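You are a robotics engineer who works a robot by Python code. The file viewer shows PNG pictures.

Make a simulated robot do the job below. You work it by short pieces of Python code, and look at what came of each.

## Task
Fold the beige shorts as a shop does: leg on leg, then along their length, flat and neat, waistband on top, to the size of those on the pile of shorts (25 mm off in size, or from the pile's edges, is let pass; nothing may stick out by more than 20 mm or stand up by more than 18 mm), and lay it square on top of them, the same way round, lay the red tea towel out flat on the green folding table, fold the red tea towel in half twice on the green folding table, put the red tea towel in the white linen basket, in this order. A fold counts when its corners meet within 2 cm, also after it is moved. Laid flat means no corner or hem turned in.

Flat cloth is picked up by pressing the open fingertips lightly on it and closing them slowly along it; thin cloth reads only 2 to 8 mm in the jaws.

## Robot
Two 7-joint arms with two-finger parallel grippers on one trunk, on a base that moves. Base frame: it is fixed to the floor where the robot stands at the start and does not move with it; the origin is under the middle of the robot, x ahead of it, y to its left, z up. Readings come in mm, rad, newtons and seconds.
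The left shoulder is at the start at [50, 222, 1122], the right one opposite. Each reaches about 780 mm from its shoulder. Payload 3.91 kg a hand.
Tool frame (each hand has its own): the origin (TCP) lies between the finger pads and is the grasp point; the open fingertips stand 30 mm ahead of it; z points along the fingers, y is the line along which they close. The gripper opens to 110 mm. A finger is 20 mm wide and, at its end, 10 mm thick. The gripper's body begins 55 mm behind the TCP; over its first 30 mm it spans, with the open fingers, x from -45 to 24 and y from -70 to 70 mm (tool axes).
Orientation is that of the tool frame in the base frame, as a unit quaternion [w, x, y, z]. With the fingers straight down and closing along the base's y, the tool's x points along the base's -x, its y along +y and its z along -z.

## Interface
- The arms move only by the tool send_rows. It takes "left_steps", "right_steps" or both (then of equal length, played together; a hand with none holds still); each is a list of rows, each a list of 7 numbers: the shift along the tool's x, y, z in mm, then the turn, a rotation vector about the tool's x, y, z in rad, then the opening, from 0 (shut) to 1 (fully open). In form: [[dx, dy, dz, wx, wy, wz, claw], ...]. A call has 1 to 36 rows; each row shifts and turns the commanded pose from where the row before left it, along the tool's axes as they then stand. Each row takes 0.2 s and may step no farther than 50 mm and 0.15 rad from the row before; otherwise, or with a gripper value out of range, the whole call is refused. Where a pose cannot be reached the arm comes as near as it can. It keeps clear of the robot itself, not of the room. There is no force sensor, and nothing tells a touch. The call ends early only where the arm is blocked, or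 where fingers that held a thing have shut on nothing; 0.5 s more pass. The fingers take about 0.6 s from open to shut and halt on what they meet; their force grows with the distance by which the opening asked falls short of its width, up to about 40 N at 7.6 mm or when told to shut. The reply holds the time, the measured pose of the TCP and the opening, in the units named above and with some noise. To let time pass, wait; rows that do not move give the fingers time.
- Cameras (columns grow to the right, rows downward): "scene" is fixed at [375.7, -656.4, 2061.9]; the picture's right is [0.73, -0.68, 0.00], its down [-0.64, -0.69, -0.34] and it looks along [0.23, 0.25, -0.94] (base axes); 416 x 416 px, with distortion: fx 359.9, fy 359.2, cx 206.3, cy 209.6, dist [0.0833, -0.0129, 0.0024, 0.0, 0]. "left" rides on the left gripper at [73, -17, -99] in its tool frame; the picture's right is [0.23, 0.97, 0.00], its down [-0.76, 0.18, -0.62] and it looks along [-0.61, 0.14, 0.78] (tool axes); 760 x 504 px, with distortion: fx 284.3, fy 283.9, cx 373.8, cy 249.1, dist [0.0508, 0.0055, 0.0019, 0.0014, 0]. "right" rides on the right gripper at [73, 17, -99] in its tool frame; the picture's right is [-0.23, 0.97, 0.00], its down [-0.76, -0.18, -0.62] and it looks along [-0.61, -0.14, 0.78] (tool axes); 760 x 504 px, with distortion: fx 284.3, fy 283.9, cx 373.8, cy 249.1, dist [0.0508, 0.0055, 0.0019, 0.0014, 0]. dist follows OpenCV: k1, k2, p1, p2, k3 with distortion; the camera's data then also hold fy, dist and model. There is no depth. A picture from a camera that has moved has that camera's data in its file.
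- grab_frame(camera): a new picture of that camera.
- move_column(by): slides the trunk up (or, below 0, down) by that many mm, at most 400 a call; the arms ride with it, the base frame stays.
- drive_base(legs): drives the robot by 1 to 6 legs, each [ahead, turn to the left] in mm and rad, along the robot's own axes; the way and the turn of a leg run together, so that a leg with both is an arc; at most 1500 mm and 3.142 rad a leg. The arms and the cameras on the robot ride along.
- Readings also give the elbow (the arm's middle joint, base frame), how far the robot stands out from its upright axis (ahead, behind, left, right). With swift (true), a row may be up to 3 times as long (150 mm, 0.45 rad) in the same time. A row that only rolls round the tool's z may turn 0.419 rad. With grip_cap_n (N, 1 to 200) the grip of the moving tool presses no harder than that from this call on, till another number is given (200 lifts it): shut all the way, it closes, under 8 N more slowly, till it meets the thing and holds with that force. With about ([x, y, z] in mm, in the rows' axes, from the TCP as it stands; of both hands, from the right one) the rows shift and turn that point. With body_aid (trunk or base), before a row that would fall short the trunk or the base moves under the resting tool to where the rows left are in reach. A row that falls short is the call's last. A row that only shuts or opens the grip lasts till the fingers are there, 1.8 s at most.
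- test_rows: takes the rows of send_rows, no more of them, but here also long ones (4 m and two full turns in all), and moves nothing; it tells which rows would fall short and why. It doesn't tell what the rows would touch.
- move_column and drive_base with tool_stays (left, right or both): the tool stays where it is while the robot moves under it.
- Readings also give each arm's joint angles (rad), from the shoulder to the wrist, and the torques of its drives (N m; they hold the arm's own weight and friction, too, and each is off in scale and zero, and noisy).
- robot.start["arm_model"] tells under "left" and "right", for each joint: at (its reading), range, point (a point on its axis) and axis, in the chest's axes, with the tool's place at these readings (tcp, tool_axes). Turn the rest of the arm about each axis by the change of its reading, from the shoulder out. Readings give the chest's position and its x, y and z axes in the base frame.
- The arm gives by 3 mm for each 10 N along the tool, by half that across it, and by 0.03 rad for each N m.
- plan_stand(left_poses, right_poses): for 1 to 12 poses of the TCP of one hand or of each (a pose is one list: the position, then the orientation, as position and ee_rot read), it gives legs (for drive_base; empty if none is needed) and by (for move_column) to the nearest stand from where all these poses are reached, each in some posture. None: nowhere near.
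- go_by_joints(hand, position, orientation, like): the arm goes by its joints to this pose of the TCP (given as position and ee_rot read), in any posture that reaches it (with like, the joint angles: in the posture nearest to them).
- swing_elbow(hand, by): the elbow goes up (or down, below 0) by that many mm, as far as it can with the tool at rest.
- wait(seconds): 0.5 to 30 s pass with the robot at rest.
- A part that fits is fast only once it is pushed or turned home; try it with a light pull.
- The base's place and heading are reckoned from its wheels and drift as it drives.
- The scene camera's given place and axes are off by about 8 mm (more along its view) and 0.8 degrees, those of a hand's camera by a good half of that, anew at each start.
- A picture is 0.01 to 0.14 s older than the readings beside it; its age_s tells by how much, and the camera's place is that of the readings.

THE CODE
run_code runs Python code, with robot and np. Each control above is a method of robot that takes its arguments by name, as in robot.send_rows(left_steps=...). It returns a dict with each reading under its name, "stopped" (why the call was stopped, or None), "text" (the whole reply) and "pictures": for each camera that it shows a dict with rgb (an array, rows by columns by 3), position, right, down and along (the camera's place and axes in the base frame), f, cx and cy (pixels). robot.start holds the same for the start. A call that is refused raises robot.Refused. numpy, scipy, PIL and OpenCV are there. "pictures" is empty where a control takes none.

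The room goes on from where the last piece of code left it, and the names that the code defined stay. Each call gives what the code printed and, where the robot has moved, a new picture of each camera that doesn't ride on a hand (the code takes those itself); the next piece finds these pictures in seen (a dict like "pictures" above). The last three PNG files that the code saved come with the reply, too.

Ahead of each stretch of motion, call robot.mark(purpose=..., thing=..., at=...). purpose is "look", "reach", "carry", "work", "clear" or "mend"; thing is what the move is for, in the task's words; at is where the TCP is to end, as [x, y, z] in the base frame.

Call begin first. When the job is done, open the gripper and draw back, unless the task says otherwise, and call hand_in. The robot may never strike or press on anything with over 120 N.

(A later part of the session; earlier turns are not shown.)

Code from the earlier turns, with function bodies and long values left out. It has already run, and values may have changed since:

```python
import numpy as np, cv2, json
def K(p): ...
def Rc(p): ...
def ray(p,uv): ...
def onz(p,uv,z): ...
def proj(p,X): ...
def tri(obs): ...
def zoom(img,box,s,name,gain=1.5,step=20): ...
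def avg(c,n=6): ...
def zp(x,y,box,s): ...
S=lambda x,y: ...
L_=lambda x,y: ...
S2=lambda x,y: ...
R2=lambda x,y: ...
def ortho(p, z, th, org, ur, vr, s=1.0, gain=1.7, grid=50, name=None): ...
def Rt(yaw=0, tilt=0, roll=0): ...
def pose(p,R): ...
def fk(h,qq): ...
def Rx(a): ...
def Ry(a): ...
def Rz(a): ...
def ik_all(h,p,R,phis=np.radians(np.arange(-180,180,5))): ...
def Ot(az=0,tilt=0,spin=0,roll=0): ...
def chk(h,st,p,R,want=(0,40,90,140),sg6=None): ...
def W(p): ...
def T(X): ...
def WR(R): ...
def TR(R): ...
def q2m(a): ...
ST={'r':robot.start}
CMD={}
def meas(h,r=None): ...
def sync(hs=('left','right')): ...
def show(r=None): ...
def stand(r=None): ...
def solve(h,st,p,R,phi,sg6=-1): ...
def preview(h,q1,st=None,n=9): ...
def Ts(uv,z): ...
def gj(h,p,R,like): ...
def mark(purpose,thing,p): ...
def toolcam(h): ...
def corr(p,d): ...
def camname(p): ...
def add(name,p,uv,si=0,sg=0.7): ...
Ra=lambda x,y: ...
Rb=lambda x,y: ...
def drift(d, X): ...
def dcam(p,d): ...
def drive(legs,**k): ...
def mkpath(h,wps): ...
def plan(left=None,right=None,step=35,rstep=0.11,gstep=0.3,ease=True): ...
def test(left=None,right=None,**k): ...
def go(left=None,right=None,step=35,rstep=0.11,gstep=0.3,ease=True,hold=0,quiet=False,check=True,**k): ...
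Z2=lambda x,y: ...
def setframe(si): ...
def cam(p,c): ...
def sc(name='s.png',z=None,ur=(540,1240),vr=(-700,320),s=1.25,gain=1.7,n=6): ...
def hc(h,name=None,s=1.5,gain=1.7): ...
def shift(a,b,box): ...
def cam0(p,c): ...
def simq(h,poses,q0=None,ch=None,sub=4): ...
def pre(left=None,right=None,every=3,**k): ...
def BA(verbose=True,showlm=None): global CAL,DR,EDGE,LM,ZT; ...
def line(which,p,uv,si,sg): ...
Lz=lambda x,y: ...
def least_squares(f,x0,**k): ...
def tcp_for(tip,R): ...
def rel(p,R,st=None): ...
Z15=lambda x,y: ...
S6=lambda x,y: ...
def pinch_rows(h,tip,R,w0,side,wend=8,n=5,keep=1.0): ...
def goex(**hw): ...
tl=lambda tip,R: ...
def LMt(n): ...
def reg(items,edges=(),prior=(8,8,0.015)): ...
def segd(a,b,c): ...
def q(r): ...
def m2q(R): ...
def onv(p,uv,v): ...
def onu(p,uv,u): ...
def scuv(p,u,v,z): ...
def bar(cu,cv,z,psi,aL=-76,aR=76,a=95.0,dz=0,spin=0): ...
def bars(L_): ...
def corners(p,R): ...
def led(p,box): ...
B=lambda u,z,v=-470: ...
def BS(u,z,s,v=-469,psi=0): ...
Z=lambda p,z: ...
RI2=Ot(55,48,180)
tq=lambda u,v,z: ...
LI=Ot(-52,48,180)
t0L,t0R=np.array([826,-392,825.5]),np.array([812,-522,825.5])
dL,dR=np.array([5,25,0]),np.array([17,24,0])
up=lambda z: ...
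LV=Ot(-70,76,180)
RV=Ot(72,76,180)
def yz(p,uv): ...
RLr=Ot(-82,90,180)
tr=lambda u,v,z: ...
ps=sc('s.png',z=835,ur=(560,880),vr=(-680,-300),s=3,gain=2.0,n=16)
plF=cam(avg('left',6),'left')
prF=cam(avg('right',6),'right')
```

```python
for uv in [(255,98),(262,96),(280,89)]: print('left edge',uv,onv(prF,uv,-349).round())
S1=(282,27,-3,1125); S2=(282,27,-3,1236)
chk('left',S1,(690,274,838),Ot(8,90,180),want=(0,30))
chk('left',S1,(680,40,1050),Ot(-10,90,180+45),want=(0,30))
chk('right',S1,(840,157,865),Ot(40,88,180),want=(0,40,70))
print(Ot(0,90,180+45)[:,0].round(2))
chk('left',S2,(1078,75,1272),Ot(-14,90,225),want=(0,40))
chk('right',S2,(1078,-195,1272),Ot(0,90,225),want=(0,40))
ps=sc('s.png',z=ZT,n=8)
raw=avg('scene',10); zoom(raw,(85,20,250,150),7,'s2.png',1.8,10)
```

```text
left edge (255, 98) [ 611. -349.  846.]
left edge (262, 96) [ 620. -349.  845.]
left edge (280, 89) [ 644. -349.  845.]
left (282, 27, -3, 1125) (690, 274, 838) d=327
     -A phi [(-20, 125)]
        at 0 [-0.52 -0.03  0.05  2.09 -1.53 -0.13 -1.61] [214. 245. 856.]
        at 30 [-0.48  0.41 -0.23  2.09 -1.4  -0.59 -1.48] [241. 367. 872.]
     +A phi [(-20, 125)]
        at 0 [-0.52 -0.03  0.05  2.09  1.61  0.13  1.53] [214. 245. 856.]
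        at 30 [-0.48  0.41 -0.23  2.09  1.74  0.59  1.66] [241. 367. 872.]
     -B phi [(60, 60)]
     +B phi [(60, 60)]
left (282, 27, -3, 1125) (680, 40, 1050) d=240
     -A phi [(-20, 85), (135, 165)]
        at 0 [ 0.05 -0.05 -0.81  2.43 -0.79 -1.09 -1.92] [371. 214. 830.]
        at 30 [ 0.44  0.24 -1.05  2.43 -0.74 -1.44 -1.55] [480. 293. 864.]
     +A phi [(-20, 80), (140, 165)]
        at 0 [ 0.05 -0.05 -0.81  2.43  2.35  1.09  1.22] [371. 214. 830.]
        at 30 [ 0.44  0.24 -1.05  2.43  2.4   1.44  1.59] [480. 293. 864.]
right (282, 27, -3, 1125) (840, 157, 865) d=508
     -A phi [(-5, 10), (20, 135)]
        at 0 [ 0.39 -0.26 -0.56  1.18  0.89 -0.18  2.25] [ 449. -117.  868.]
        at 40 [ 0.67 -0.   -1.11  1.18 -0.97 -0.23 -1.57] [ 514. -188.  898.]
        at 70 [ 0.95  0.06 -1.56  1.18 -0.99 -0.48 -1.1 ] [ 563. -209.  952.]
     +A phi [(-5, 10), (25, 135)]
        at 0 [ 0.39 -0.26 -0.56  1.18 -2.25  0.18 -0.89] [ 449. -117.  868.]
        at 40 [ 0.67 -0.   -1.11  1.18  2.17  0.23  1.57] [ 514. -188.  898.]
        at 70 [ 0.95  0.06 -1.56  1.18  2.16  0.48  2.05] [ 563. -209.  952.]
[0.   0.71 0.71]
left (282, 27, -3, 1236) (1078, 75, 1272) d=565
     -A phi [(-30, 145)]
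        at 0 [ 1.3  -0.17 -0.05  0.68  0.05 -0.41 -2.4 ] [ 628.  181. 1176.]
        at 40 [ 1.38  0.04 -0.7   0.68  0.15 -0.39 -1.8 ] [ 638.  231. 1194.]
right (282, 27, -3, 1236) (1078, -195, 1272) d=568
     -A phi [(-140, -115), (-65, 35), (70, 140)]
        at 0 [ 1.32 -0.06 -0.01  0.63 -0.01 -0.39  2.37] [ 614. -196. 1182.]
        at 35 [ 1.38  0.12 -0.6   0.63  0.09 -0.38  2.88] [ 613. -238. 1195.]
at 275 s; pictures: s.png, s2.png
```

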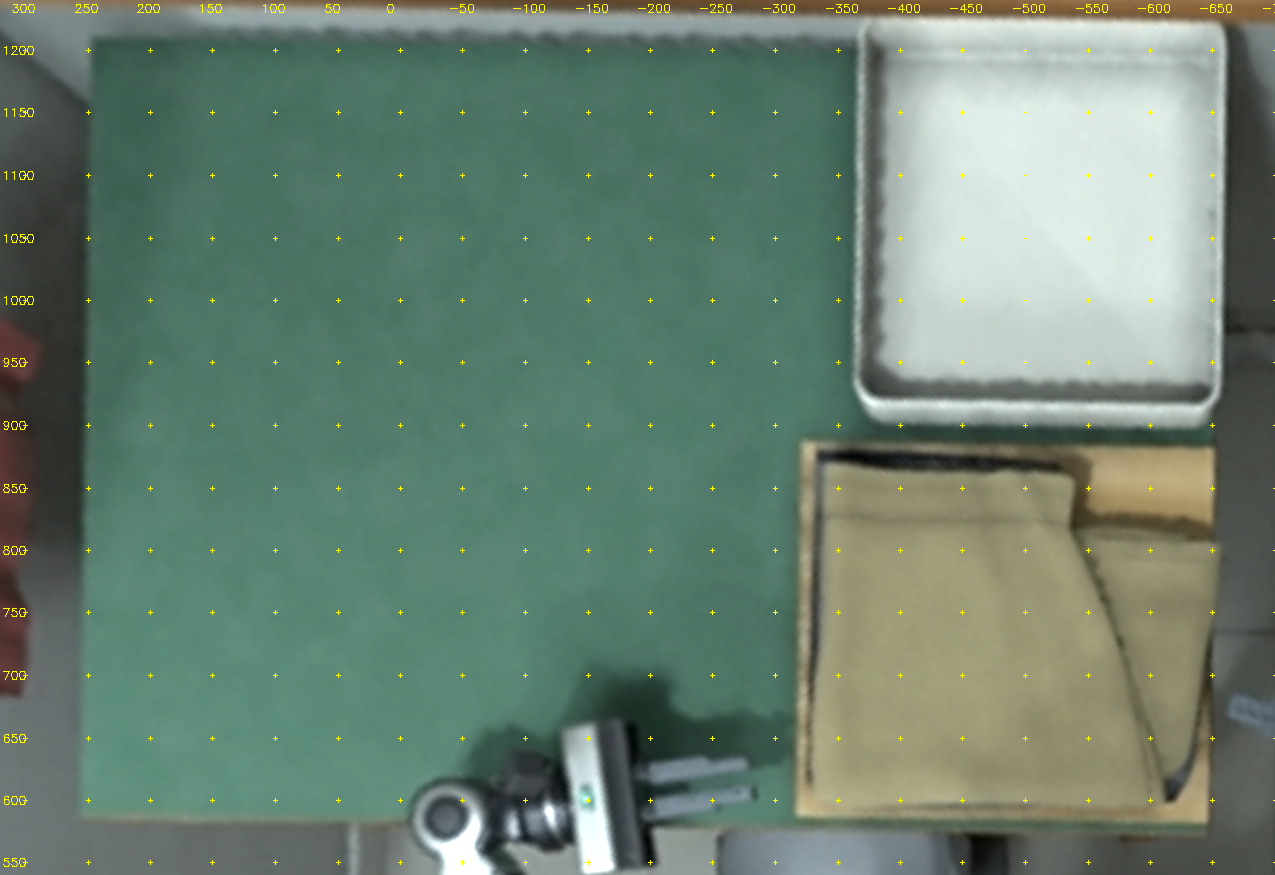

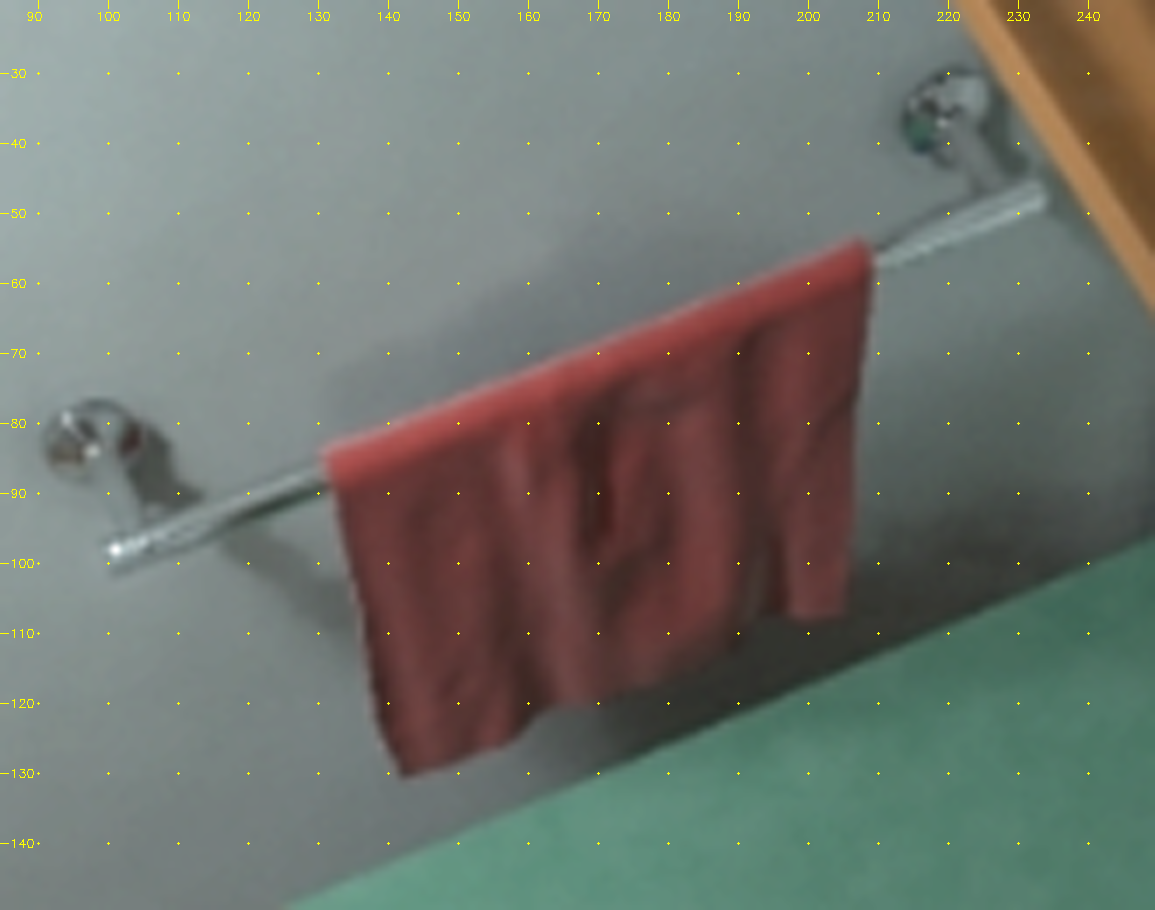

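```python
pL_,RL_=rel((340,175,930),Ot(8,90,180)); pR_,RR_=rel((410,-150,960),Ot(40,86,180))
print(pL_,pR_)
L=[((585,-275,915),Ot(-55,90,180),0.3),(pL_,RL_,0.45)]; Rr=[((630,-680,935),Ot(60,80,180),0.3),(pR_,RR_,0.5)]
pre(L,Rr,every=3,step=35,rstep=0.13)
```

```text
[ 524.069 -361.366  930.   ] [ 582.695 -688.609  960.   ]
l 0 tcp [ 605. -267.  872.] wr [565. -81. 872.] elb [ 289. -166.  866.] [ 0.11  0.47  0.26  1.41  1.99 -1.63  1.66] 0
l 3 tcp [ 586. -275.  914.] wr [ 480. -117.  914.] elb [ 210. -195.  849.] [-0.17  0.34  0.44  1.9   1.87 -1.24  1.88] 0
l 6 tcp [ 565. -292.  924.] wr [ 407. -186.  924.] elb [ 140. -263.  846.] [-0.4   0.1   0.45  2.25  1.55 -0.9   2.01] 0
l 9 tcp [ 543. -325.  929.] wr [ 362. -284.  915.] elb [  83. -347.  872.] [-0.6  -0.18  0.18  2.42  1.17 -0.48  1.99] 8
l 12 tcp [ 524. -361.  930.] wr [ 336. -373.  912.] elb [  47. -390.  910.] [-0.78 -0.3  -0.17  2.42  0.19 -0.02  2.61] 8
r 0 tcp [ 651. -680.  894.] wr [ 589. -854.  938.] elb [ 309. -882.  873.] [ 0.28  0.46 -0.14  1.66  1.69 -1.2   1.99] 0
r 3 tcp [ 631. -680.  934.] wr [ 539. -843.  968.] elb [ 272. -886.  866.] [ 0.14  0.48 -0.06  1.93  1.58 -1.03  2.21] 0
r 6 tcp [ 613. -682.  948.] wr [ 498. -831.  975.] elb [ 238. -882.  859.] [ 0.01  0.46 -0.01  2.1   1.45 -0.9   2.34] 0
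r 9 tcp [ 596. -685.  958.] wr [ 461. -818.  977.] elb [ 205. -868.  852.] [-0.12  0.41  0.03  2.24  1.28 -0.81  2.45] 0
r 12 tcp [ 583. -689.  960.] wr [ 433. -805.  973.] elb [ 177. -846.  847.] [-0.21  0.34  0.05  2.33  1.14 -0.74  2.51] 0
13 rows: left hand would fall short: row 12, 13 (row 12: the arm would meet the robot's body; short by 17.0 mm and 0.122 rad; another posture of the arm reaches the last pose; with body_aid the robot looks for a place from which the rows are in reach)
at 275 s; pictures: scene
```

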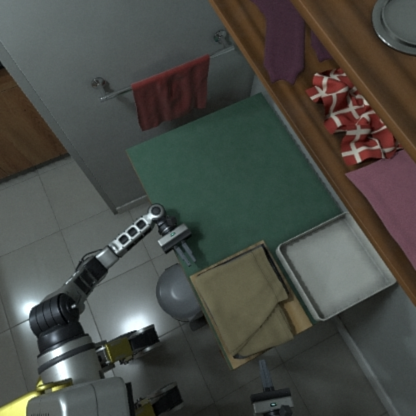

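```python
pL_,RL_=rel((335,205,875),Ot(-12,90,180)); pR_,RR_=rel((430,-150,940),Ot(40,86,180))
L=[((560,-275,878),Ot(-55,90,180),0.3),(pL_,RL_,0.45)]; Rr=[((635,-680,920),Ot(58,80,180),0.3),(pR_,RR_,0.5)]
pre(L,Rr,every=3,step=35,rstep=0.13)
```

```text
l 0 tcp [ 600. -267.  865.] wr [562. -81. 865.] elb [ 286. -167.  865.] [ 0.1   0.47  0.26  1.4   2.   -1.64  1.63] 0
l 3 tcp [ 564. -274.  878.] wr [ 463. -113.  878.] elb [ 191. -204.  848.] [-0.24  0.31  0.45  1.84  1.91 -1.31  1.75] 0
l 6 tcp [ 538. -291.  878.] wr [ 387. -175.  878.] elb [ 119. -279.  852.] [-0.47  0.04  0.48  2.14  1.72 -1.01  1.76] 0
l 9 tcp [ 522. -325.  876.] wr [ 340. -269.  876.] elb [  76. -386.  887.] [-0.65 -0.32  0.33  2.31  1.49 -0.72  1.62] 0
l 10 tcp [ 520. -331.  875.] wr [ 336. -285.  875.] elb [  66. -387.  894.] [-0.69 -0.32  0.26  2.32  1.49 -0.61  1.58] 0
r 0 tcp [ 652. -680.  891.] wr [ 589. -853.  935.] elb [ 309. -881.  873.] [ 0.28  0.46 -0.14  1.65  1.69 -1.19  1.98] 0
r 3 tcp [ 637. -680.  918.] wr [ 542. -840.  952.] elb [ 271. -881.  862.] [ 0.13  0.46 -0.07  1.89  1.57 -1.01  2.16] 0
r 6 tcp [ 622. -684.  932.] wr [ 499. -827.  957.] elb [ 233. -872.  854.] [-0.01  0.43 -0.02  2.06  1.42 -0.85  2.3 ] 0
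r 9 tcp [ 605. -689.  940.] wr [ 459. -809.  955.] elb [ 195. -848.  845.] [-0.15  0.34  0.02  2.21  1.21 -0.73  2.41] 0
r 10 tcp [ 603. -689.  940.] wr [ 453. -806.  953.] elb [ 189. -843.  844.] [-0.17  0.33  0.02  2.23  1.18 -0.71  2.42] 0
11 rows: every row is in reach
at 275 s; pictures: scene
```

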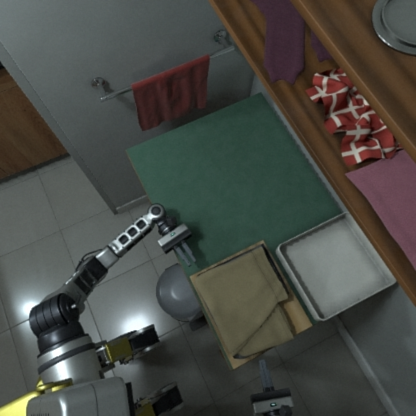

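```python
pL_,RL_=rel((400,205,885),Ot(-14,90,180)); pR_,RR_=rel((450,-140,940),Ot(40,86,180))
L=[((596,-282,886),Ot(-55,90,180),0.3),(pL_,RL_,0.45)]; Rr=[((642,-680,920),Ot(58,80,180),0.3),(pR_,RR_,0.5)]
mark('reach','red tea towel',(690,274,838))
go(L,Rr,step=35,rstep=0.13)
st=stand(); print(st)
# reverse arc to heading -90, reverse along u=118, turn to the towel
th=np.radians(-90-st[2]); Rad=(st[0]-118)/1.0
v1=st[1]+Rad*np.cos(np.radians(st[2]))
print(th,Rad,v1)
r=drive([[float(th*Rad),float(th)],[float(-(60-v1)),0.0],[float(35*np.radians(88)),float(np.radians(88))]])
print(r['stopped'])
pl=hc('left','l.png'); pr=hc('right','r.png')
```

```text
10 rows
t 278.7 base [ 178. -522.] -2.0 chest z 1124.8
left [ 583.8 -332.8  885. ] err [-1.3  0.7  0. ] 0.2 w 48.0 elb [ 115. -300.  852.] q [-0.48 -0.01  0.12  2.24  1.15 -0.39  2.07]
right [ 623.9 -679.6  940.5] err [0.9 0.4 0.5] 0.1 w 56.0 elb [ 212. -844.  842.] q [-0.09  0.33 -0.04  2.17  1.13 -0.69  2.47]
(np.float64(178.1454426864184), np.float64(-524.309692464819), np.float64(-1.9980736117789688), np.float64(1124.8))
-1.5359233635721388 60.14544268641839 -464.2008182172541
t 289.1 base [121.  15.] -0.1 chest z 1124.8
left [522.7 220.6 885.1] err [0. 0. 0.] 0.0 w 48.0 elb [ 53. 239. 852.] q [-0.48 -0.01  0.12  2.23  1.15 -0.39  2.07]
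right [ 572.9 -125.4  940.6] err [0. 0. 0.] 0.0 w 56.0 elb [ 167. -302.  843.] q [-0.09  0.33 -0.04  2.17  1.13 -0.69  2.47]
None
at 289 s; pictures: scene, l.png, r.png
```

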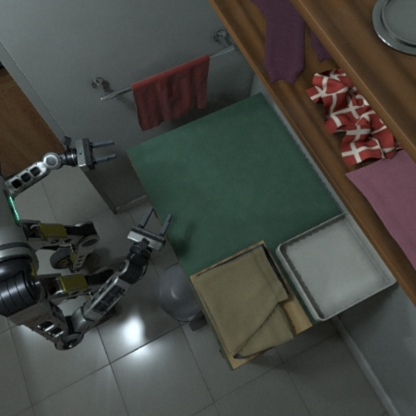

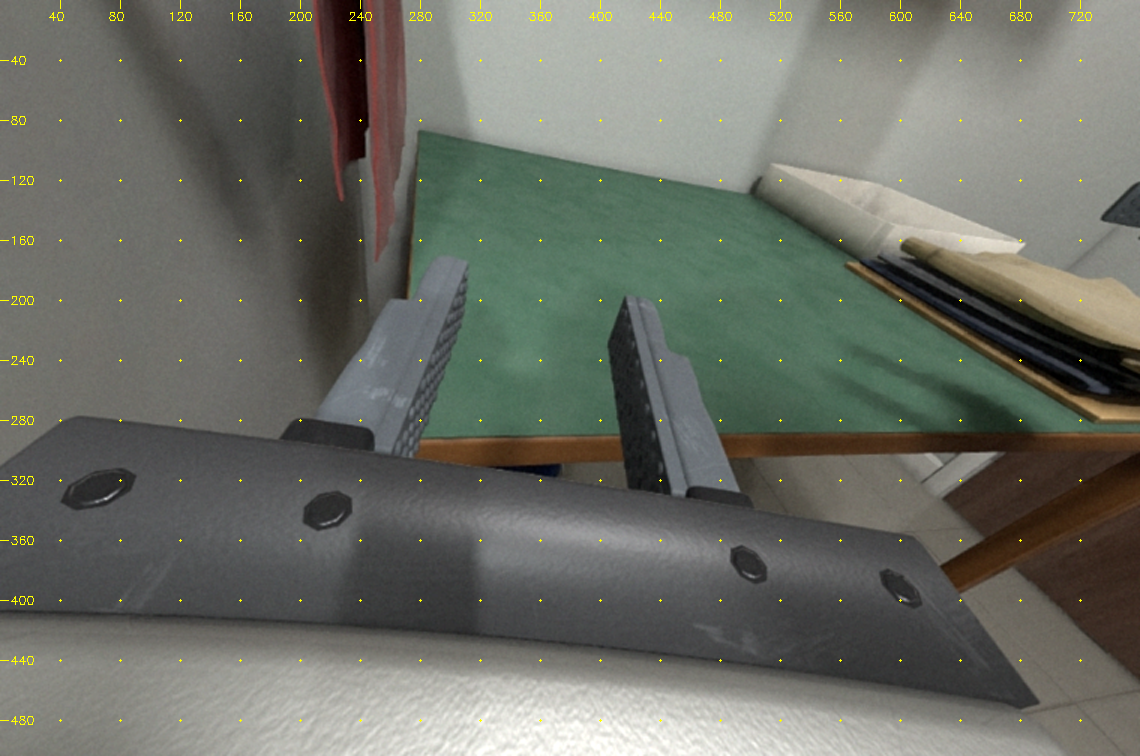

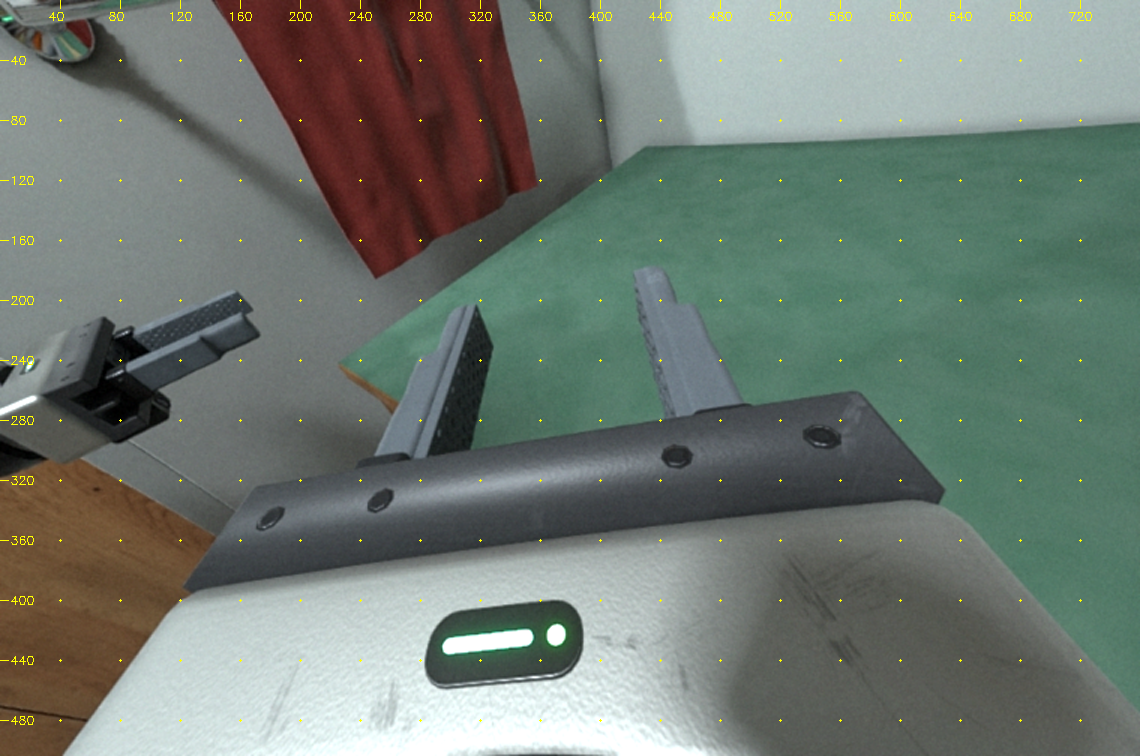

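```python
raw_l=avg('left',4); raw_r=avg('right',4)
zoom(raw_l,(190,60,330,200),7,'l.png',1.7,10); zoom(raw_r,(210,80,450,260),4.5,'r.png',1.7,10)
pl=cam(raw_l,'left'); pr=cam(raw_r,'right')
for k in ['tabFL','boardFL','boardNL']: print('L',k,scuv(pl,*LMt(k)))
for k in ['tabFL','tabNL']: print('R',k,scuv(pr,*LMt(k)))
zoom(raw_l,(540,150,760,310),5,'l2.png',1.7,10)
```

```text
L tabFL [278.301  85.82 ]
L boardFL [565.833 173.63 ]
L boardNL [732.557 280.812]
R tabFL [427.76   99.317]
R tabNL [224.411 244.539]
at 289 s; pictures: l.png, r.png, l2.png
```

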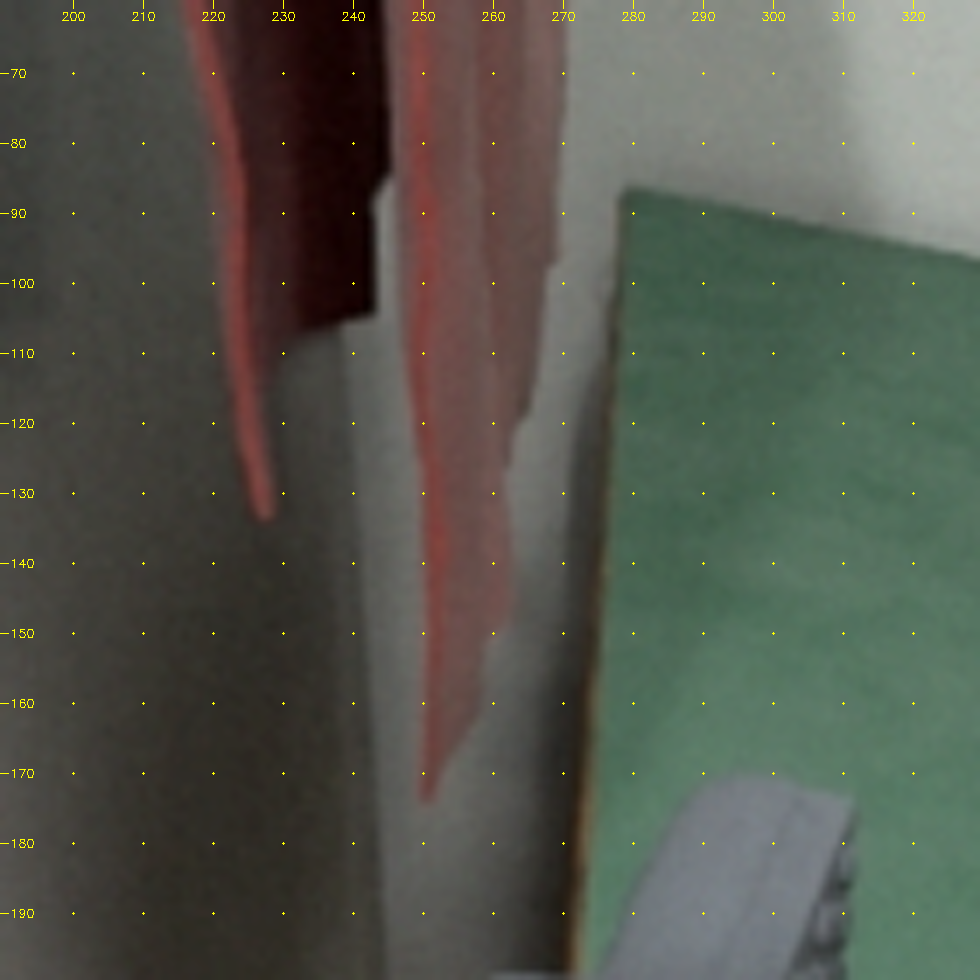

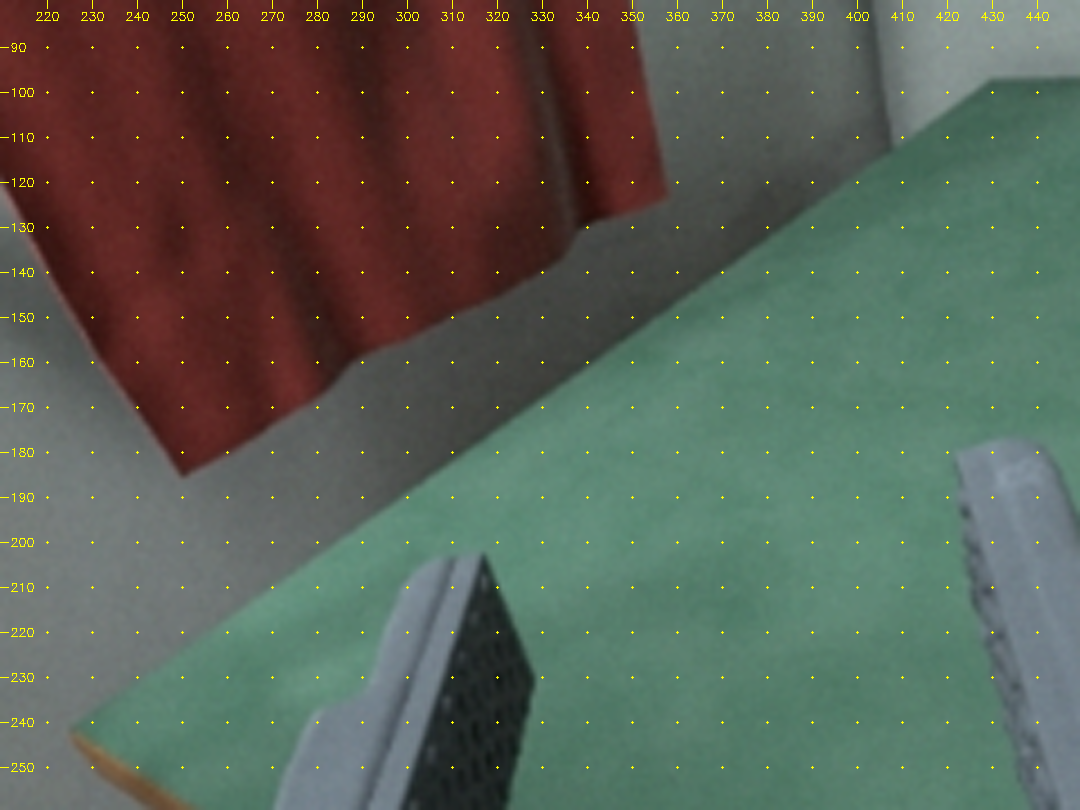

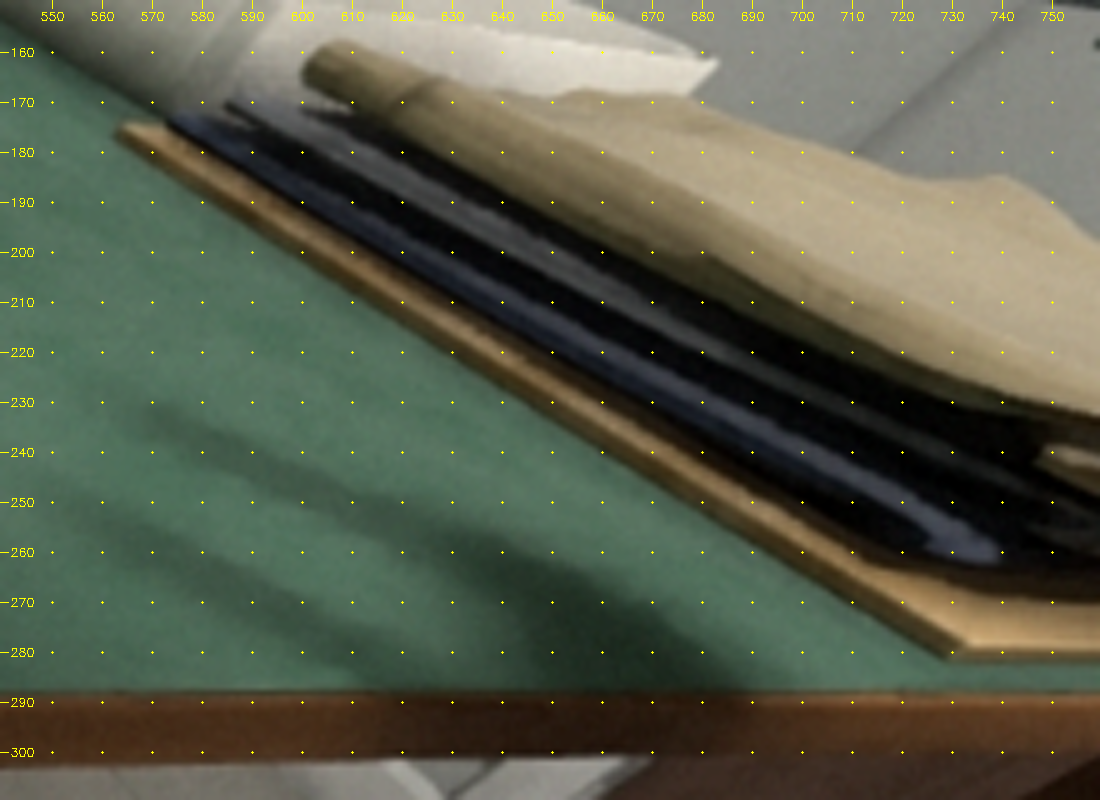

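```python
reg([('left',raw_l,(278.6,86.2),LMt('tabFL')),('left',raw_l,(564.5,174.5),LMt('boardFL')),('left',raw_l,(731,279.5),LMt('boardNL')),('right',raw_r,(429.5,97),LMt('tabFL')),('right',raw_r,(225.2,241.5),LMt('tabNL'))],
    edges=[('left',raw_l,(560,287.5),'near'),('left',raw_l,(700,287.5),'near')])
pl=cam(raw_l,'left'); pr=cam(raw_r,'right'); show(); print(stand())
ps=cam(avg('scene',8),'scene')
print('near corner',tri([(pl,(250.5,174)),(pr,(250,185.5))]), tri([(pl,(250.5,174)),(pr,(250,185.5)),(ps,(142,130.5))]))
print('far corner',tri([(pr,(358,123)),(ps,(205,107.5))]))
print('back corner',[onu(pl,(227.3,134),u).round() for u in (680,690,700)])
print('edge',[ (onu(pl,uv,682)).round().tolist() for uv in [(251,150),(250,100),(223,100)]])
```

```text
reg [-2.137 -5.154  0.006] res [ 0.   0.3  0.1  0.5  0.3  0.1 -0.3 -0.2  0.3  0.3 -0.8 -0.5  0.6 -0.2
 -0.2 -0.2 -0.2]
t 289.1 base [119.   9.] 0.3 chest z 1124.8
left [519.4 217.7 885.1] err [0. 0. 0.] 0.0 w 48.0 elb [ 50. 233. 852.] q [-0.48 -0.01  0.12  2.23  1.15 -0.39  2.07]
right [ 571.6 -128.   940.6] err [0. 0. 0.] 0.0 w 56.0 elb [ 167. -307.  843.] q [-0.09  0.33 -0.04  2.17  1.13 -0.69  2.47]
(np.float64(120.8955269096347), np.float64(10.63974874190778), np.float64(0.2760219888689369), np.float64(1124.8))
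near corner (array([676.504, 269.692, 828.849]), [1.5, 1.5]) (array([677.135, 270.477, 828.797]), [2.0, 1.1, 1.0])
far corner (array([948.145, 257.365, 824.075]), [0.9, 0.9])
back corner [array([680., 285., 857.]), array([690., 286., 853.]), array([700., 288., 849.])]
edge [[682.0, 269.0, 846.0], [682.0, 267.0, 884.0], [682.0, 285.0, 880.0]]
at 289 s; pictures: none, as the robot has not moved
```

```python
mark('reach','red tea towel',(670,265,837))
r=drive([[90.0,0.0]]); print(r['stopped'])
LT=Ot(9,90,180)
tipT=np.array([700,270,837.]); pT=tipT-30*LT[:,2]
L=[(pT-LT[:,2]*48+[0,0,2],LT,0.22)]
Rr=[((690,-60,930),Ot(42,86,180),0.5)]
pre(L,Rr,every=2,step=25)
```

```text
t 290.4 base [210.  12.] -0.1 chest z 1124.8
left [607.4 217.1 884.9] err [0. 0. 0.] 0.0 w 48.0 elb [137. 233. 852.] q [-0.48 -0.01  0.12  2.23  1.15 -0.39  2.07]
right [ 659.1 -128.5  940.5] err [0. 0. 0.] 0.0 w 56.0 elb [ 254. -308.  843.] q [-0.09  0.33 -0.04  2.17  1.13 -0.69  2.47]
None
l 0 tcp [610. 223. 879.] wr [423. 259. 879.] elb [138. 223. 852.] [-0.48 -0.04  0.12  2.22  1.13 -0.35  2.06] 0
l 2 tcp [617. 243. 856.] wr [427. 241. 856.] elb [143. 190. 853.] [-0.47 -0.15  0.12  2.13  1.07 -0.19  2.  ] 0
l 4 tcp [623. 258. 839.] wr [435. 228. 839.] elb [153. 171. 853.] [-0.44 -0.22  0.12  2.06  1.04 -0.06  1.96] 0
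r 0 tcp [ 663. -119.  939.] wr [ 519. -242.  952.] elb [ 259. -301.  840.] [-0.07  0.31 -0.06  2.15  1.1  -0.69  2.48] 0
r 2 tcp [679. -85. 934.] wr [ 536. -210.  947.] elb [ 279. -277.  835.] [-0.    0.23 -0.15  2.09  1.   -0.69  2.49] 0
r 4 tcp [690. -60. 930.] wr [ 549. -187.  943.] elb [ 293. -260.  832.] [ 0.05  0.18 -0.2   2.03  0.95 -0.68  2.49] 0
5 rows: left hand would fall short: row 4 (row 4: the arm would meet the robot's body; short by 16.0 mm and 0.105 rad; another posture of the arm reaches the last pose; with body_aid the robot looks for a place from which the rows are in reach)
at 290 s; pictures: scene
```

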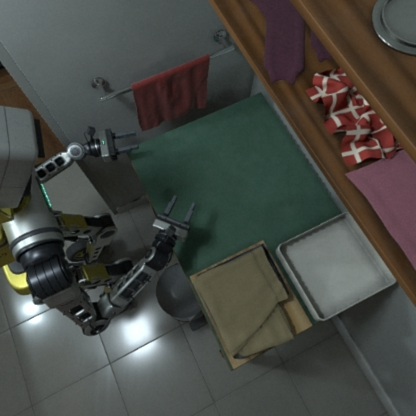

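```python
for az in (6,3,0):
    LT=Ot(az,90,180); pT=tipT-30*LT[:,2]
    L=[(pT-LT[:,2]*36+[0,0,2],LT,0.22),(pT,LT,0.22)]
    print(az); pre(L,None,every=3,step=25)
```

```text
6
l 0 tcp [607. 228. 874.] wr [421. 264. 874.] elb [134. 235. 854.] [-0.5  -0.    0.12  2.2   1.19 -0.32  2.03] 0
l 3 tcp [636. 264. 839.] wr [447. 244. 839.] elb [165. 183. 846.] [-0.39 -0.18  0.16  2.03  1.1  -0.12  1.94] 0
l 5 tcp [670. 267. 837.] wr [481. 247. 837.] elb [202. 172. 838.] [-0.26 -0.22  0.21  1.94  1.05 -0.18  1.94] 0
6 rows: left hand would fall short: row 4 (row 4: the arm would meet the robot's body; short by 16.0 mm and 0.087 rad; another posture of the arm reaches the last pose; with body_aid the robot looks for a place from which the rows are in reach)
3
l 0 tcp [608. 229. 873.] wr [421. 267. 873.] elb [135. 239. 853.] [-0.49  0.01  0.12  2.2   1.2  -0.32  2.03] 0
l 3 tcp [637. 267. 839.] wr [448. 258. 839.] elb [164. 204. 843.] [-0.39 -0.11  0.16  2.03  1.16 -0.15  1.94] 0
l 5 tcp [670. 268. 837.] wr [480. 258. 837.] elb [200. 192. 835.] [-0.27 -0.15  0.2   1.94  1.1  -0.2   1.95] 0
6 rows: every row is in reach
0
l 0 tcp [607. 231. 873.] wr [421. 269. 873.] elb [135. 243. 853.] [-0.49  0.03  0.12  2.2   1.22 -0.32  2.02] 0
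l 3 tcp [637. 271. 839.] wr [447. 271. 839.] elb [161. 228. 843.] [-0.4  -0.03  0.15  2.02  1.25 -0.16  1.93] 0
l 5 tcp [670. 270. 837.] wr [480. 270. 837.] elb [197. 213. 834.] [-0.27 -0.08  0.18  1.93  1.17 -0.22  1.96] 0
6 rows: every row is in reach
at 290 s; pictures: scene
```

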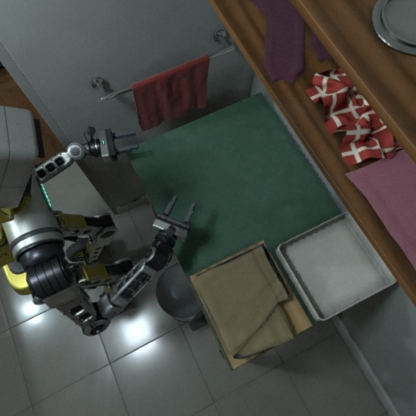

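```python
print('plate',tri([(pr,(43,22)),(ps,(97.5,82.5))]))
LT=Ot(3,90,180); pT=tipT-30*LT[:,2]
mark('reach','red tea towel',pT)
go([(pT-LT[:,2]*38+[0,-1,2],LT,0.22)],[((690,-60,930),Ot(42,86,180),0.5)],step=22)
pl=hc('left','l.png'); pr=hc('right','r.png')
```

```text
plate (array([ 599.505,  349.147, 1064.818]), [4.0, 4.0])
5 rows
t 291.9 base [210.  12.] -0.1 chest z 1124.5
left [632.6 265.7 838.7] err [ 0.5  0.2 -0.3] 0.2 w 24.0 elb [157. 216. 845.] q [-0.42 -0.06  0.12  2.04  1.09 -0.1   2.04]
right [690.2 -59.5 929.9] err [ 0.2  0.5 -0.1] 0.3 w 56.0 elb [ 292. -258.  832.] q [ 0.04  0.17 -0.2   2.03  0.94 -0.68  2.49]
at 292 s; pictures: scene, l.png, r.png
```

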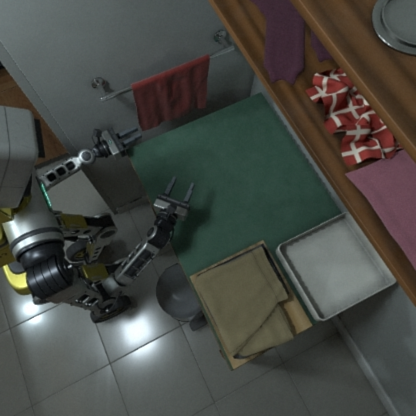

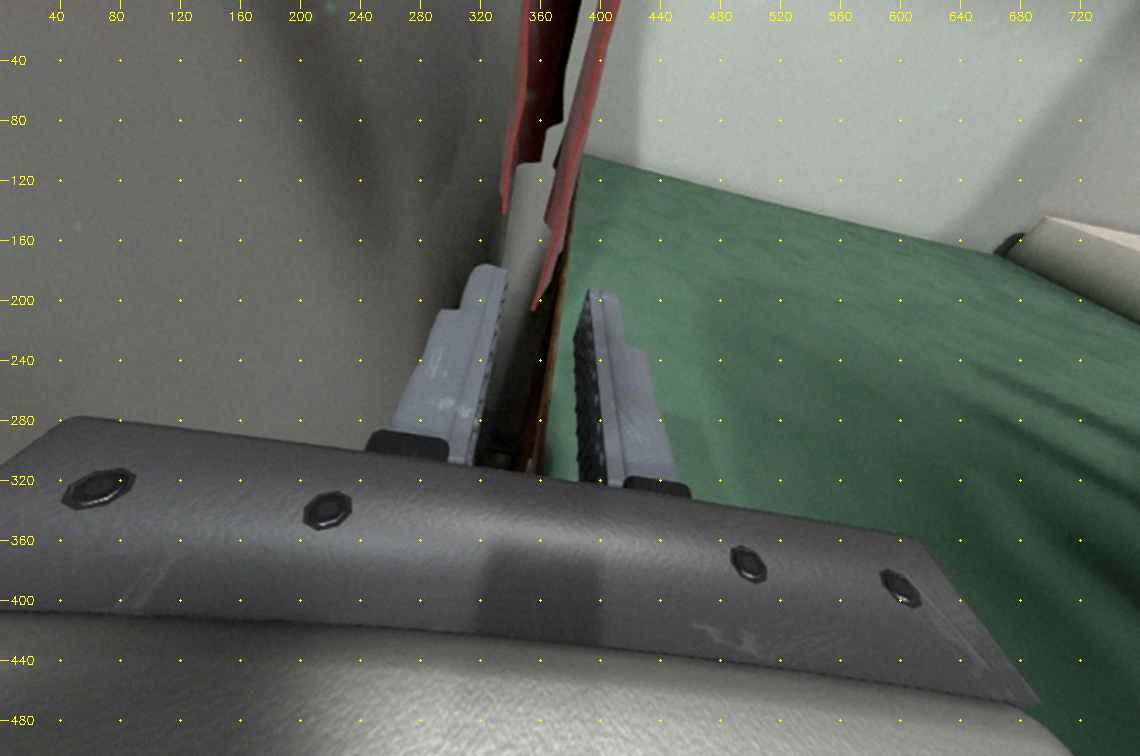

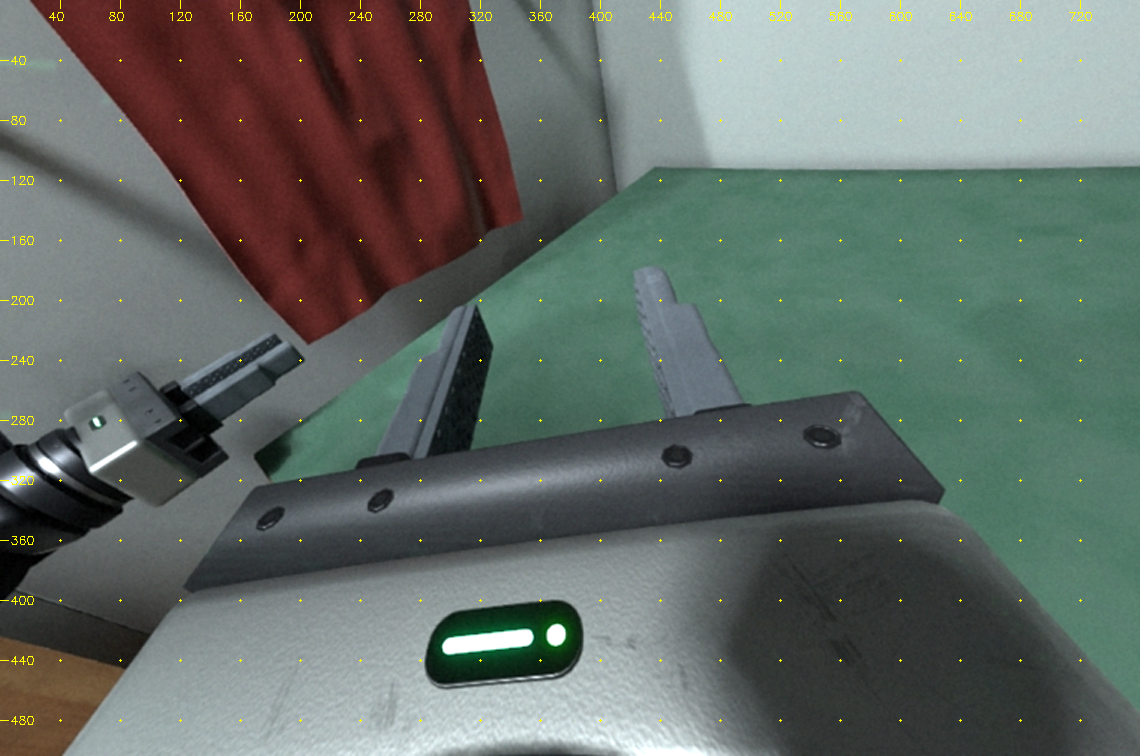

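```python
X,e=tri([(pl,(355,207)),(pr,(206,229))]); print(X,e)
tipT=np.array([X[0]+24,X[1]-1.5,X[2]+9]); pT=tipT-30*LT[:,2]; print(pT)
go([(pT,LT,0.22),(pT,LT,0.0)],None,step=18,gstep=0.08,hold=2)
pl=hc('left','l.png'); pr=hc('right','r.png')
```

```text
[678.226 269.672 827.773] [1.6, 1.6]
[672.267 266.602 836.773]
8 rows
t 294.7 base [210.  12.] -0.1 chest z 1124.9
left [672.8 267.4 836.6] err [ 0.5  0.8 -0.2] 0.3 w 1.9 elb [197. 218. 833.] q [-0.27 -0.06  0.12  1.93  0.86 -0.11  2.26]
right [690.2 -59.8 930. ] err [0.2 0.2 0. ] 0.3 w 56.0 elb [ 292. -258.  832.] q [ 0.04  0.17 -0.2   2.03  0.94 -0.68  2.49]
at 295 s; pictures: scene, l.png, r.png
```

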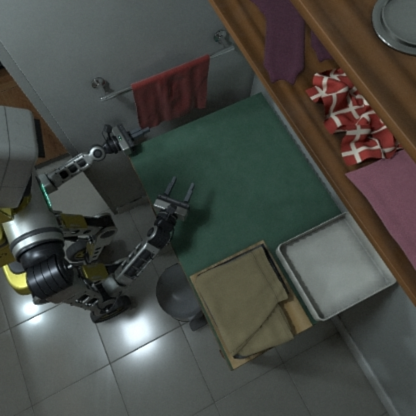

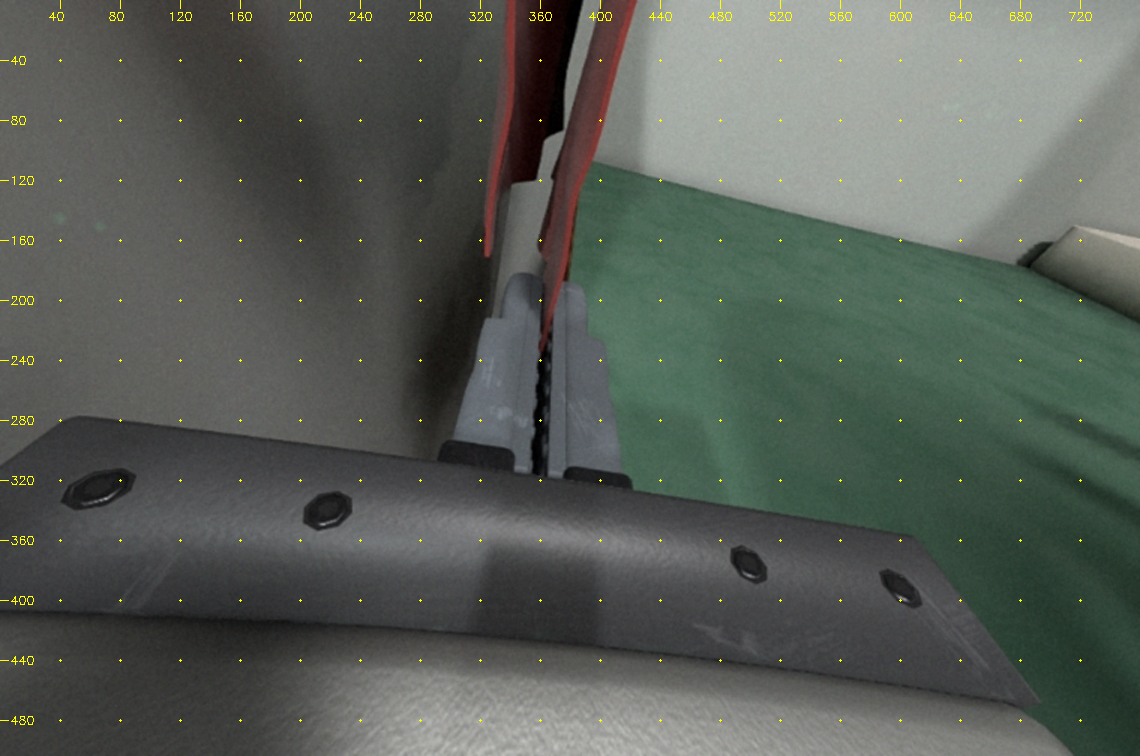

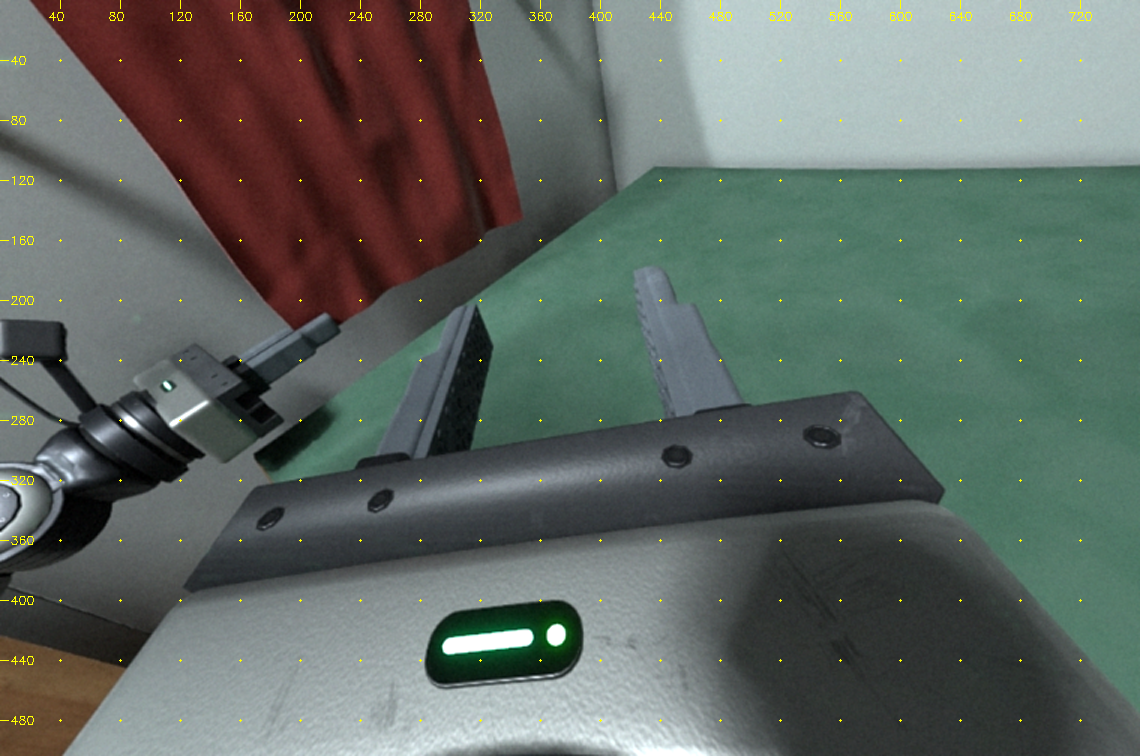

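```python
aw=lambda a,u=672,r=240:(u,271-r*np.sin(np.radians(a)),1076-r*np.cos(np.radians(a)))
L=[(aw(25),Ot(-6,90,185),0.0),(aw(55),Ot(-18,90,195),0.0),(aw(88,r=238),Ot(-28,90,205),0.0)]
pre(L,None,every=2,step=30)
```

```text
l 0 tcp [672. 249. 838.] wr [482. 244. 838.] elb [196. 208. 834.] [-0.28 -0.09  0.1   1.94  0.84 -0.13  2.26] 0
l 2 tcp [672. 190. 851.] wr [482. 203. 852.] elb [195. 178. 839.] [-0.29 -0.19  0.02  1.98  0.8  -0.2   2.24] 0
l 4 tcp [672. 137. 875.] wr [485. 169. 876.] elb [199. 141. 847.] [-0.28 -0.31 -0.03  2.03  0.74 -0.33  2.26] 0
l 6 tcp [672.  90. 917.] wr [489. 140. 918.] elb [209. 136. 847.] [-0.25 -0.32 -0.16  2.11  0.43 -0.44  2.62] 0
l 8 tcp [672.  61. 965.] wr [494. 127. 965.] elb [232. 134. 845.] [-0.16 -0.32 -0.24  2.19  0.26 -0.6   2.87] 0
l 10 tcp [ 672.   40. 1021.] wr [ 504.  134. 1004.] elb [264. 135. 843.] [-0.05 -0.32 -0.23  2.24  0.39 -0.77  2.87] 9
l 12 tcp [ 672.   33. 1068.] wr [ 515.  145. 1033.] elb [296. 135. 845.] [ 0.06 -0.32 -0.2   2.26  0.49 -0.88  2.87] 16
13 rows: left hand would fall short: row 4, 5, 6, 7, 8, 9, 10, 11, 12, 13 (row 4: the arm would meet the robot's body; short by 25.0 mm and 0.052 rad; another posture of the arm reaches the last pose; with body_aid the robot looks for a place from which the rows are in reach)
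at 295 s; pictures: scene
```

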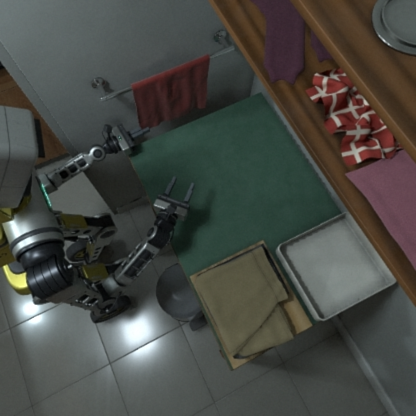

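```python
st=stand()
def simL(h,L,q0=None,every=3,**k):
    out,poses=plan(**{h:L},**k); s=simq(h,poses[h],q0=q0)
    for i in sorted(set(list(range(0,len(s),every))+[len(s)-1])): print('  ',i,s[i][3].round(),'wr',s[i][2].round(),'elb',s[i][1].round(),s[i][0].round(2),round(s[i][4]),'wall',round(segd(s[i][1],s[i][2],(389,355))))
    return s
LA=[(aw(20),Ot(-18,90,180),0.0),(aw(50),Ot(-34,90,180),0.0),(aw(88,r=238),Ot(-42,90,180),0.0)]
print('as is'); simL('left',LA,step=30); print(test(LA,None,step=30)['text'])
for ph in (15,28):
    q0,e,p_=solve('left',st,T(CMD['left'][0]),LT,ph,1)
    print(ph,q0.round(2),e.round())
    simL('left',[(aw(20),Ot(-10,90,180),0.0),(aw(50),Ot(-25,90,180),0.0),(aw(88,r=238),Ot(-35,90,190),0.0)],q0=q0,step=30)
```

```text
as is
   0 [672. 254. 837.] wr [482. 256. 837.] elb [195. 229. 833.] [-0.28 -0.02  0.09  1.94  0.88 -0.13  2.27] 0 wall 107
   3 [672. 186. 851.] wr [492. 246. 851.] elb [208. 299. 838.] [-0.24  0.23 -0.12  1.96  1.03 -0.17  2.31] 0 wall 88
   6 [672. 108. 898.] wr [507. 203. 898.] elb [232. 258. 829.] [-0.15  0.1  -0.17  2.05  0.89 -0.44  2.37] 0 wall 126
   9 [672.  61. 965.] wr [520. 175. 965.] elb [270. 220. 827.] [-0.03 -0.03 -0.2   2.16  0.71 -0.72  2.53] 0 wall 154
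   12 [ 672.   35. 1053.] wr [ 529.  160. 1053.] elb [336. 186. 841.] [ 0.2  -0.14 -0.22  2.25  0.57 -1.03  2.72] 0 wall 174
   13 [ 672.   33. 1068.] wr [ 531.  160. 1068.] elb [349. 183. 845.] [ 0.24 -0.15 -0.21  2.25  0.56 -1.08  2.75] 0 wall 175
14 rows: every row is in reach
every row is in reach
15 [-0.29  0.18 -0.05  1.94  2.09  0.18  1.2 ] [195. 286. 838.]
   0 [672. 250. 838.] wr [482. 249. 838.] elb [197. 291. 839.] [-0.28  0.2  -0.1   1.94  2.11  0.18  1.2 ] 0 wall 91
   3 [672. 164. 860.] wr [487. 207. 860.] elb [229. 336. 847.] [-0.17  0.38 -0.38  2.    2.27  0.28  1.14] 0 wall 88
   6 [672.  91. 917.] wr [499. 169. 917.] elb [300. 372. 864.] [ 0.1   0.52 -0.67  2.11  2.57  0.47  1.01] 0 wall 52
   9 [672.  50. 991.] wr [508. 146. 991.] elb [393. 401. 918.] [ 0.53  0.65 -0.97  2.22  2.78  0.73  1.19] 0 wall 22
   12 [ 672.   33. 1068.] wr [ 516.  142. 1068.] elb [ 496.  382. 1226.] [ 2.02  0.57 -2.29  2.29  2.78  1.07  2.42] 0 wall 109
28 [-0.26  0.39 -0.21  1.94  1.91  0.38  1.54] [207. 343. 853.]
   0 [672. 250. 838.] wr [482. 249. 838.] elb [210. 343. 852.] [-0.25  0.4  -0.25  1.94  1.92  0.36  1.52] 0 wall 70
   3 [672. 164. 860.] wr [487. 207. 860.] elb [244. 363. 857.] [-0.12  0.48 -0.47  2.    2.13  0.37  1.36] 0 wall 71
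   6 [672.  91. 917.] wr [499. 169. 917.] elb [313. 385. 874.] [ 0.16  0.58 -0.74  2.11  2.49  0.52  1.14] 0 wall 38
   9 [672.  50. 991.] wr [508. 146. 991.] elb [393. 400. 918.] [ 0.53  0.65 -0.97  2.22  2.78  0.73  1.19] 0 wall 22
   12 [ 672.   33. 1068.] wr [ 516.  142. 1068.] elb [ 496.  383. 1226.] [ 2.02  0.58 -2.28  2.29  2.78  1.07  2.42] 0 wall 109
at 295 s; pictures: scene
```

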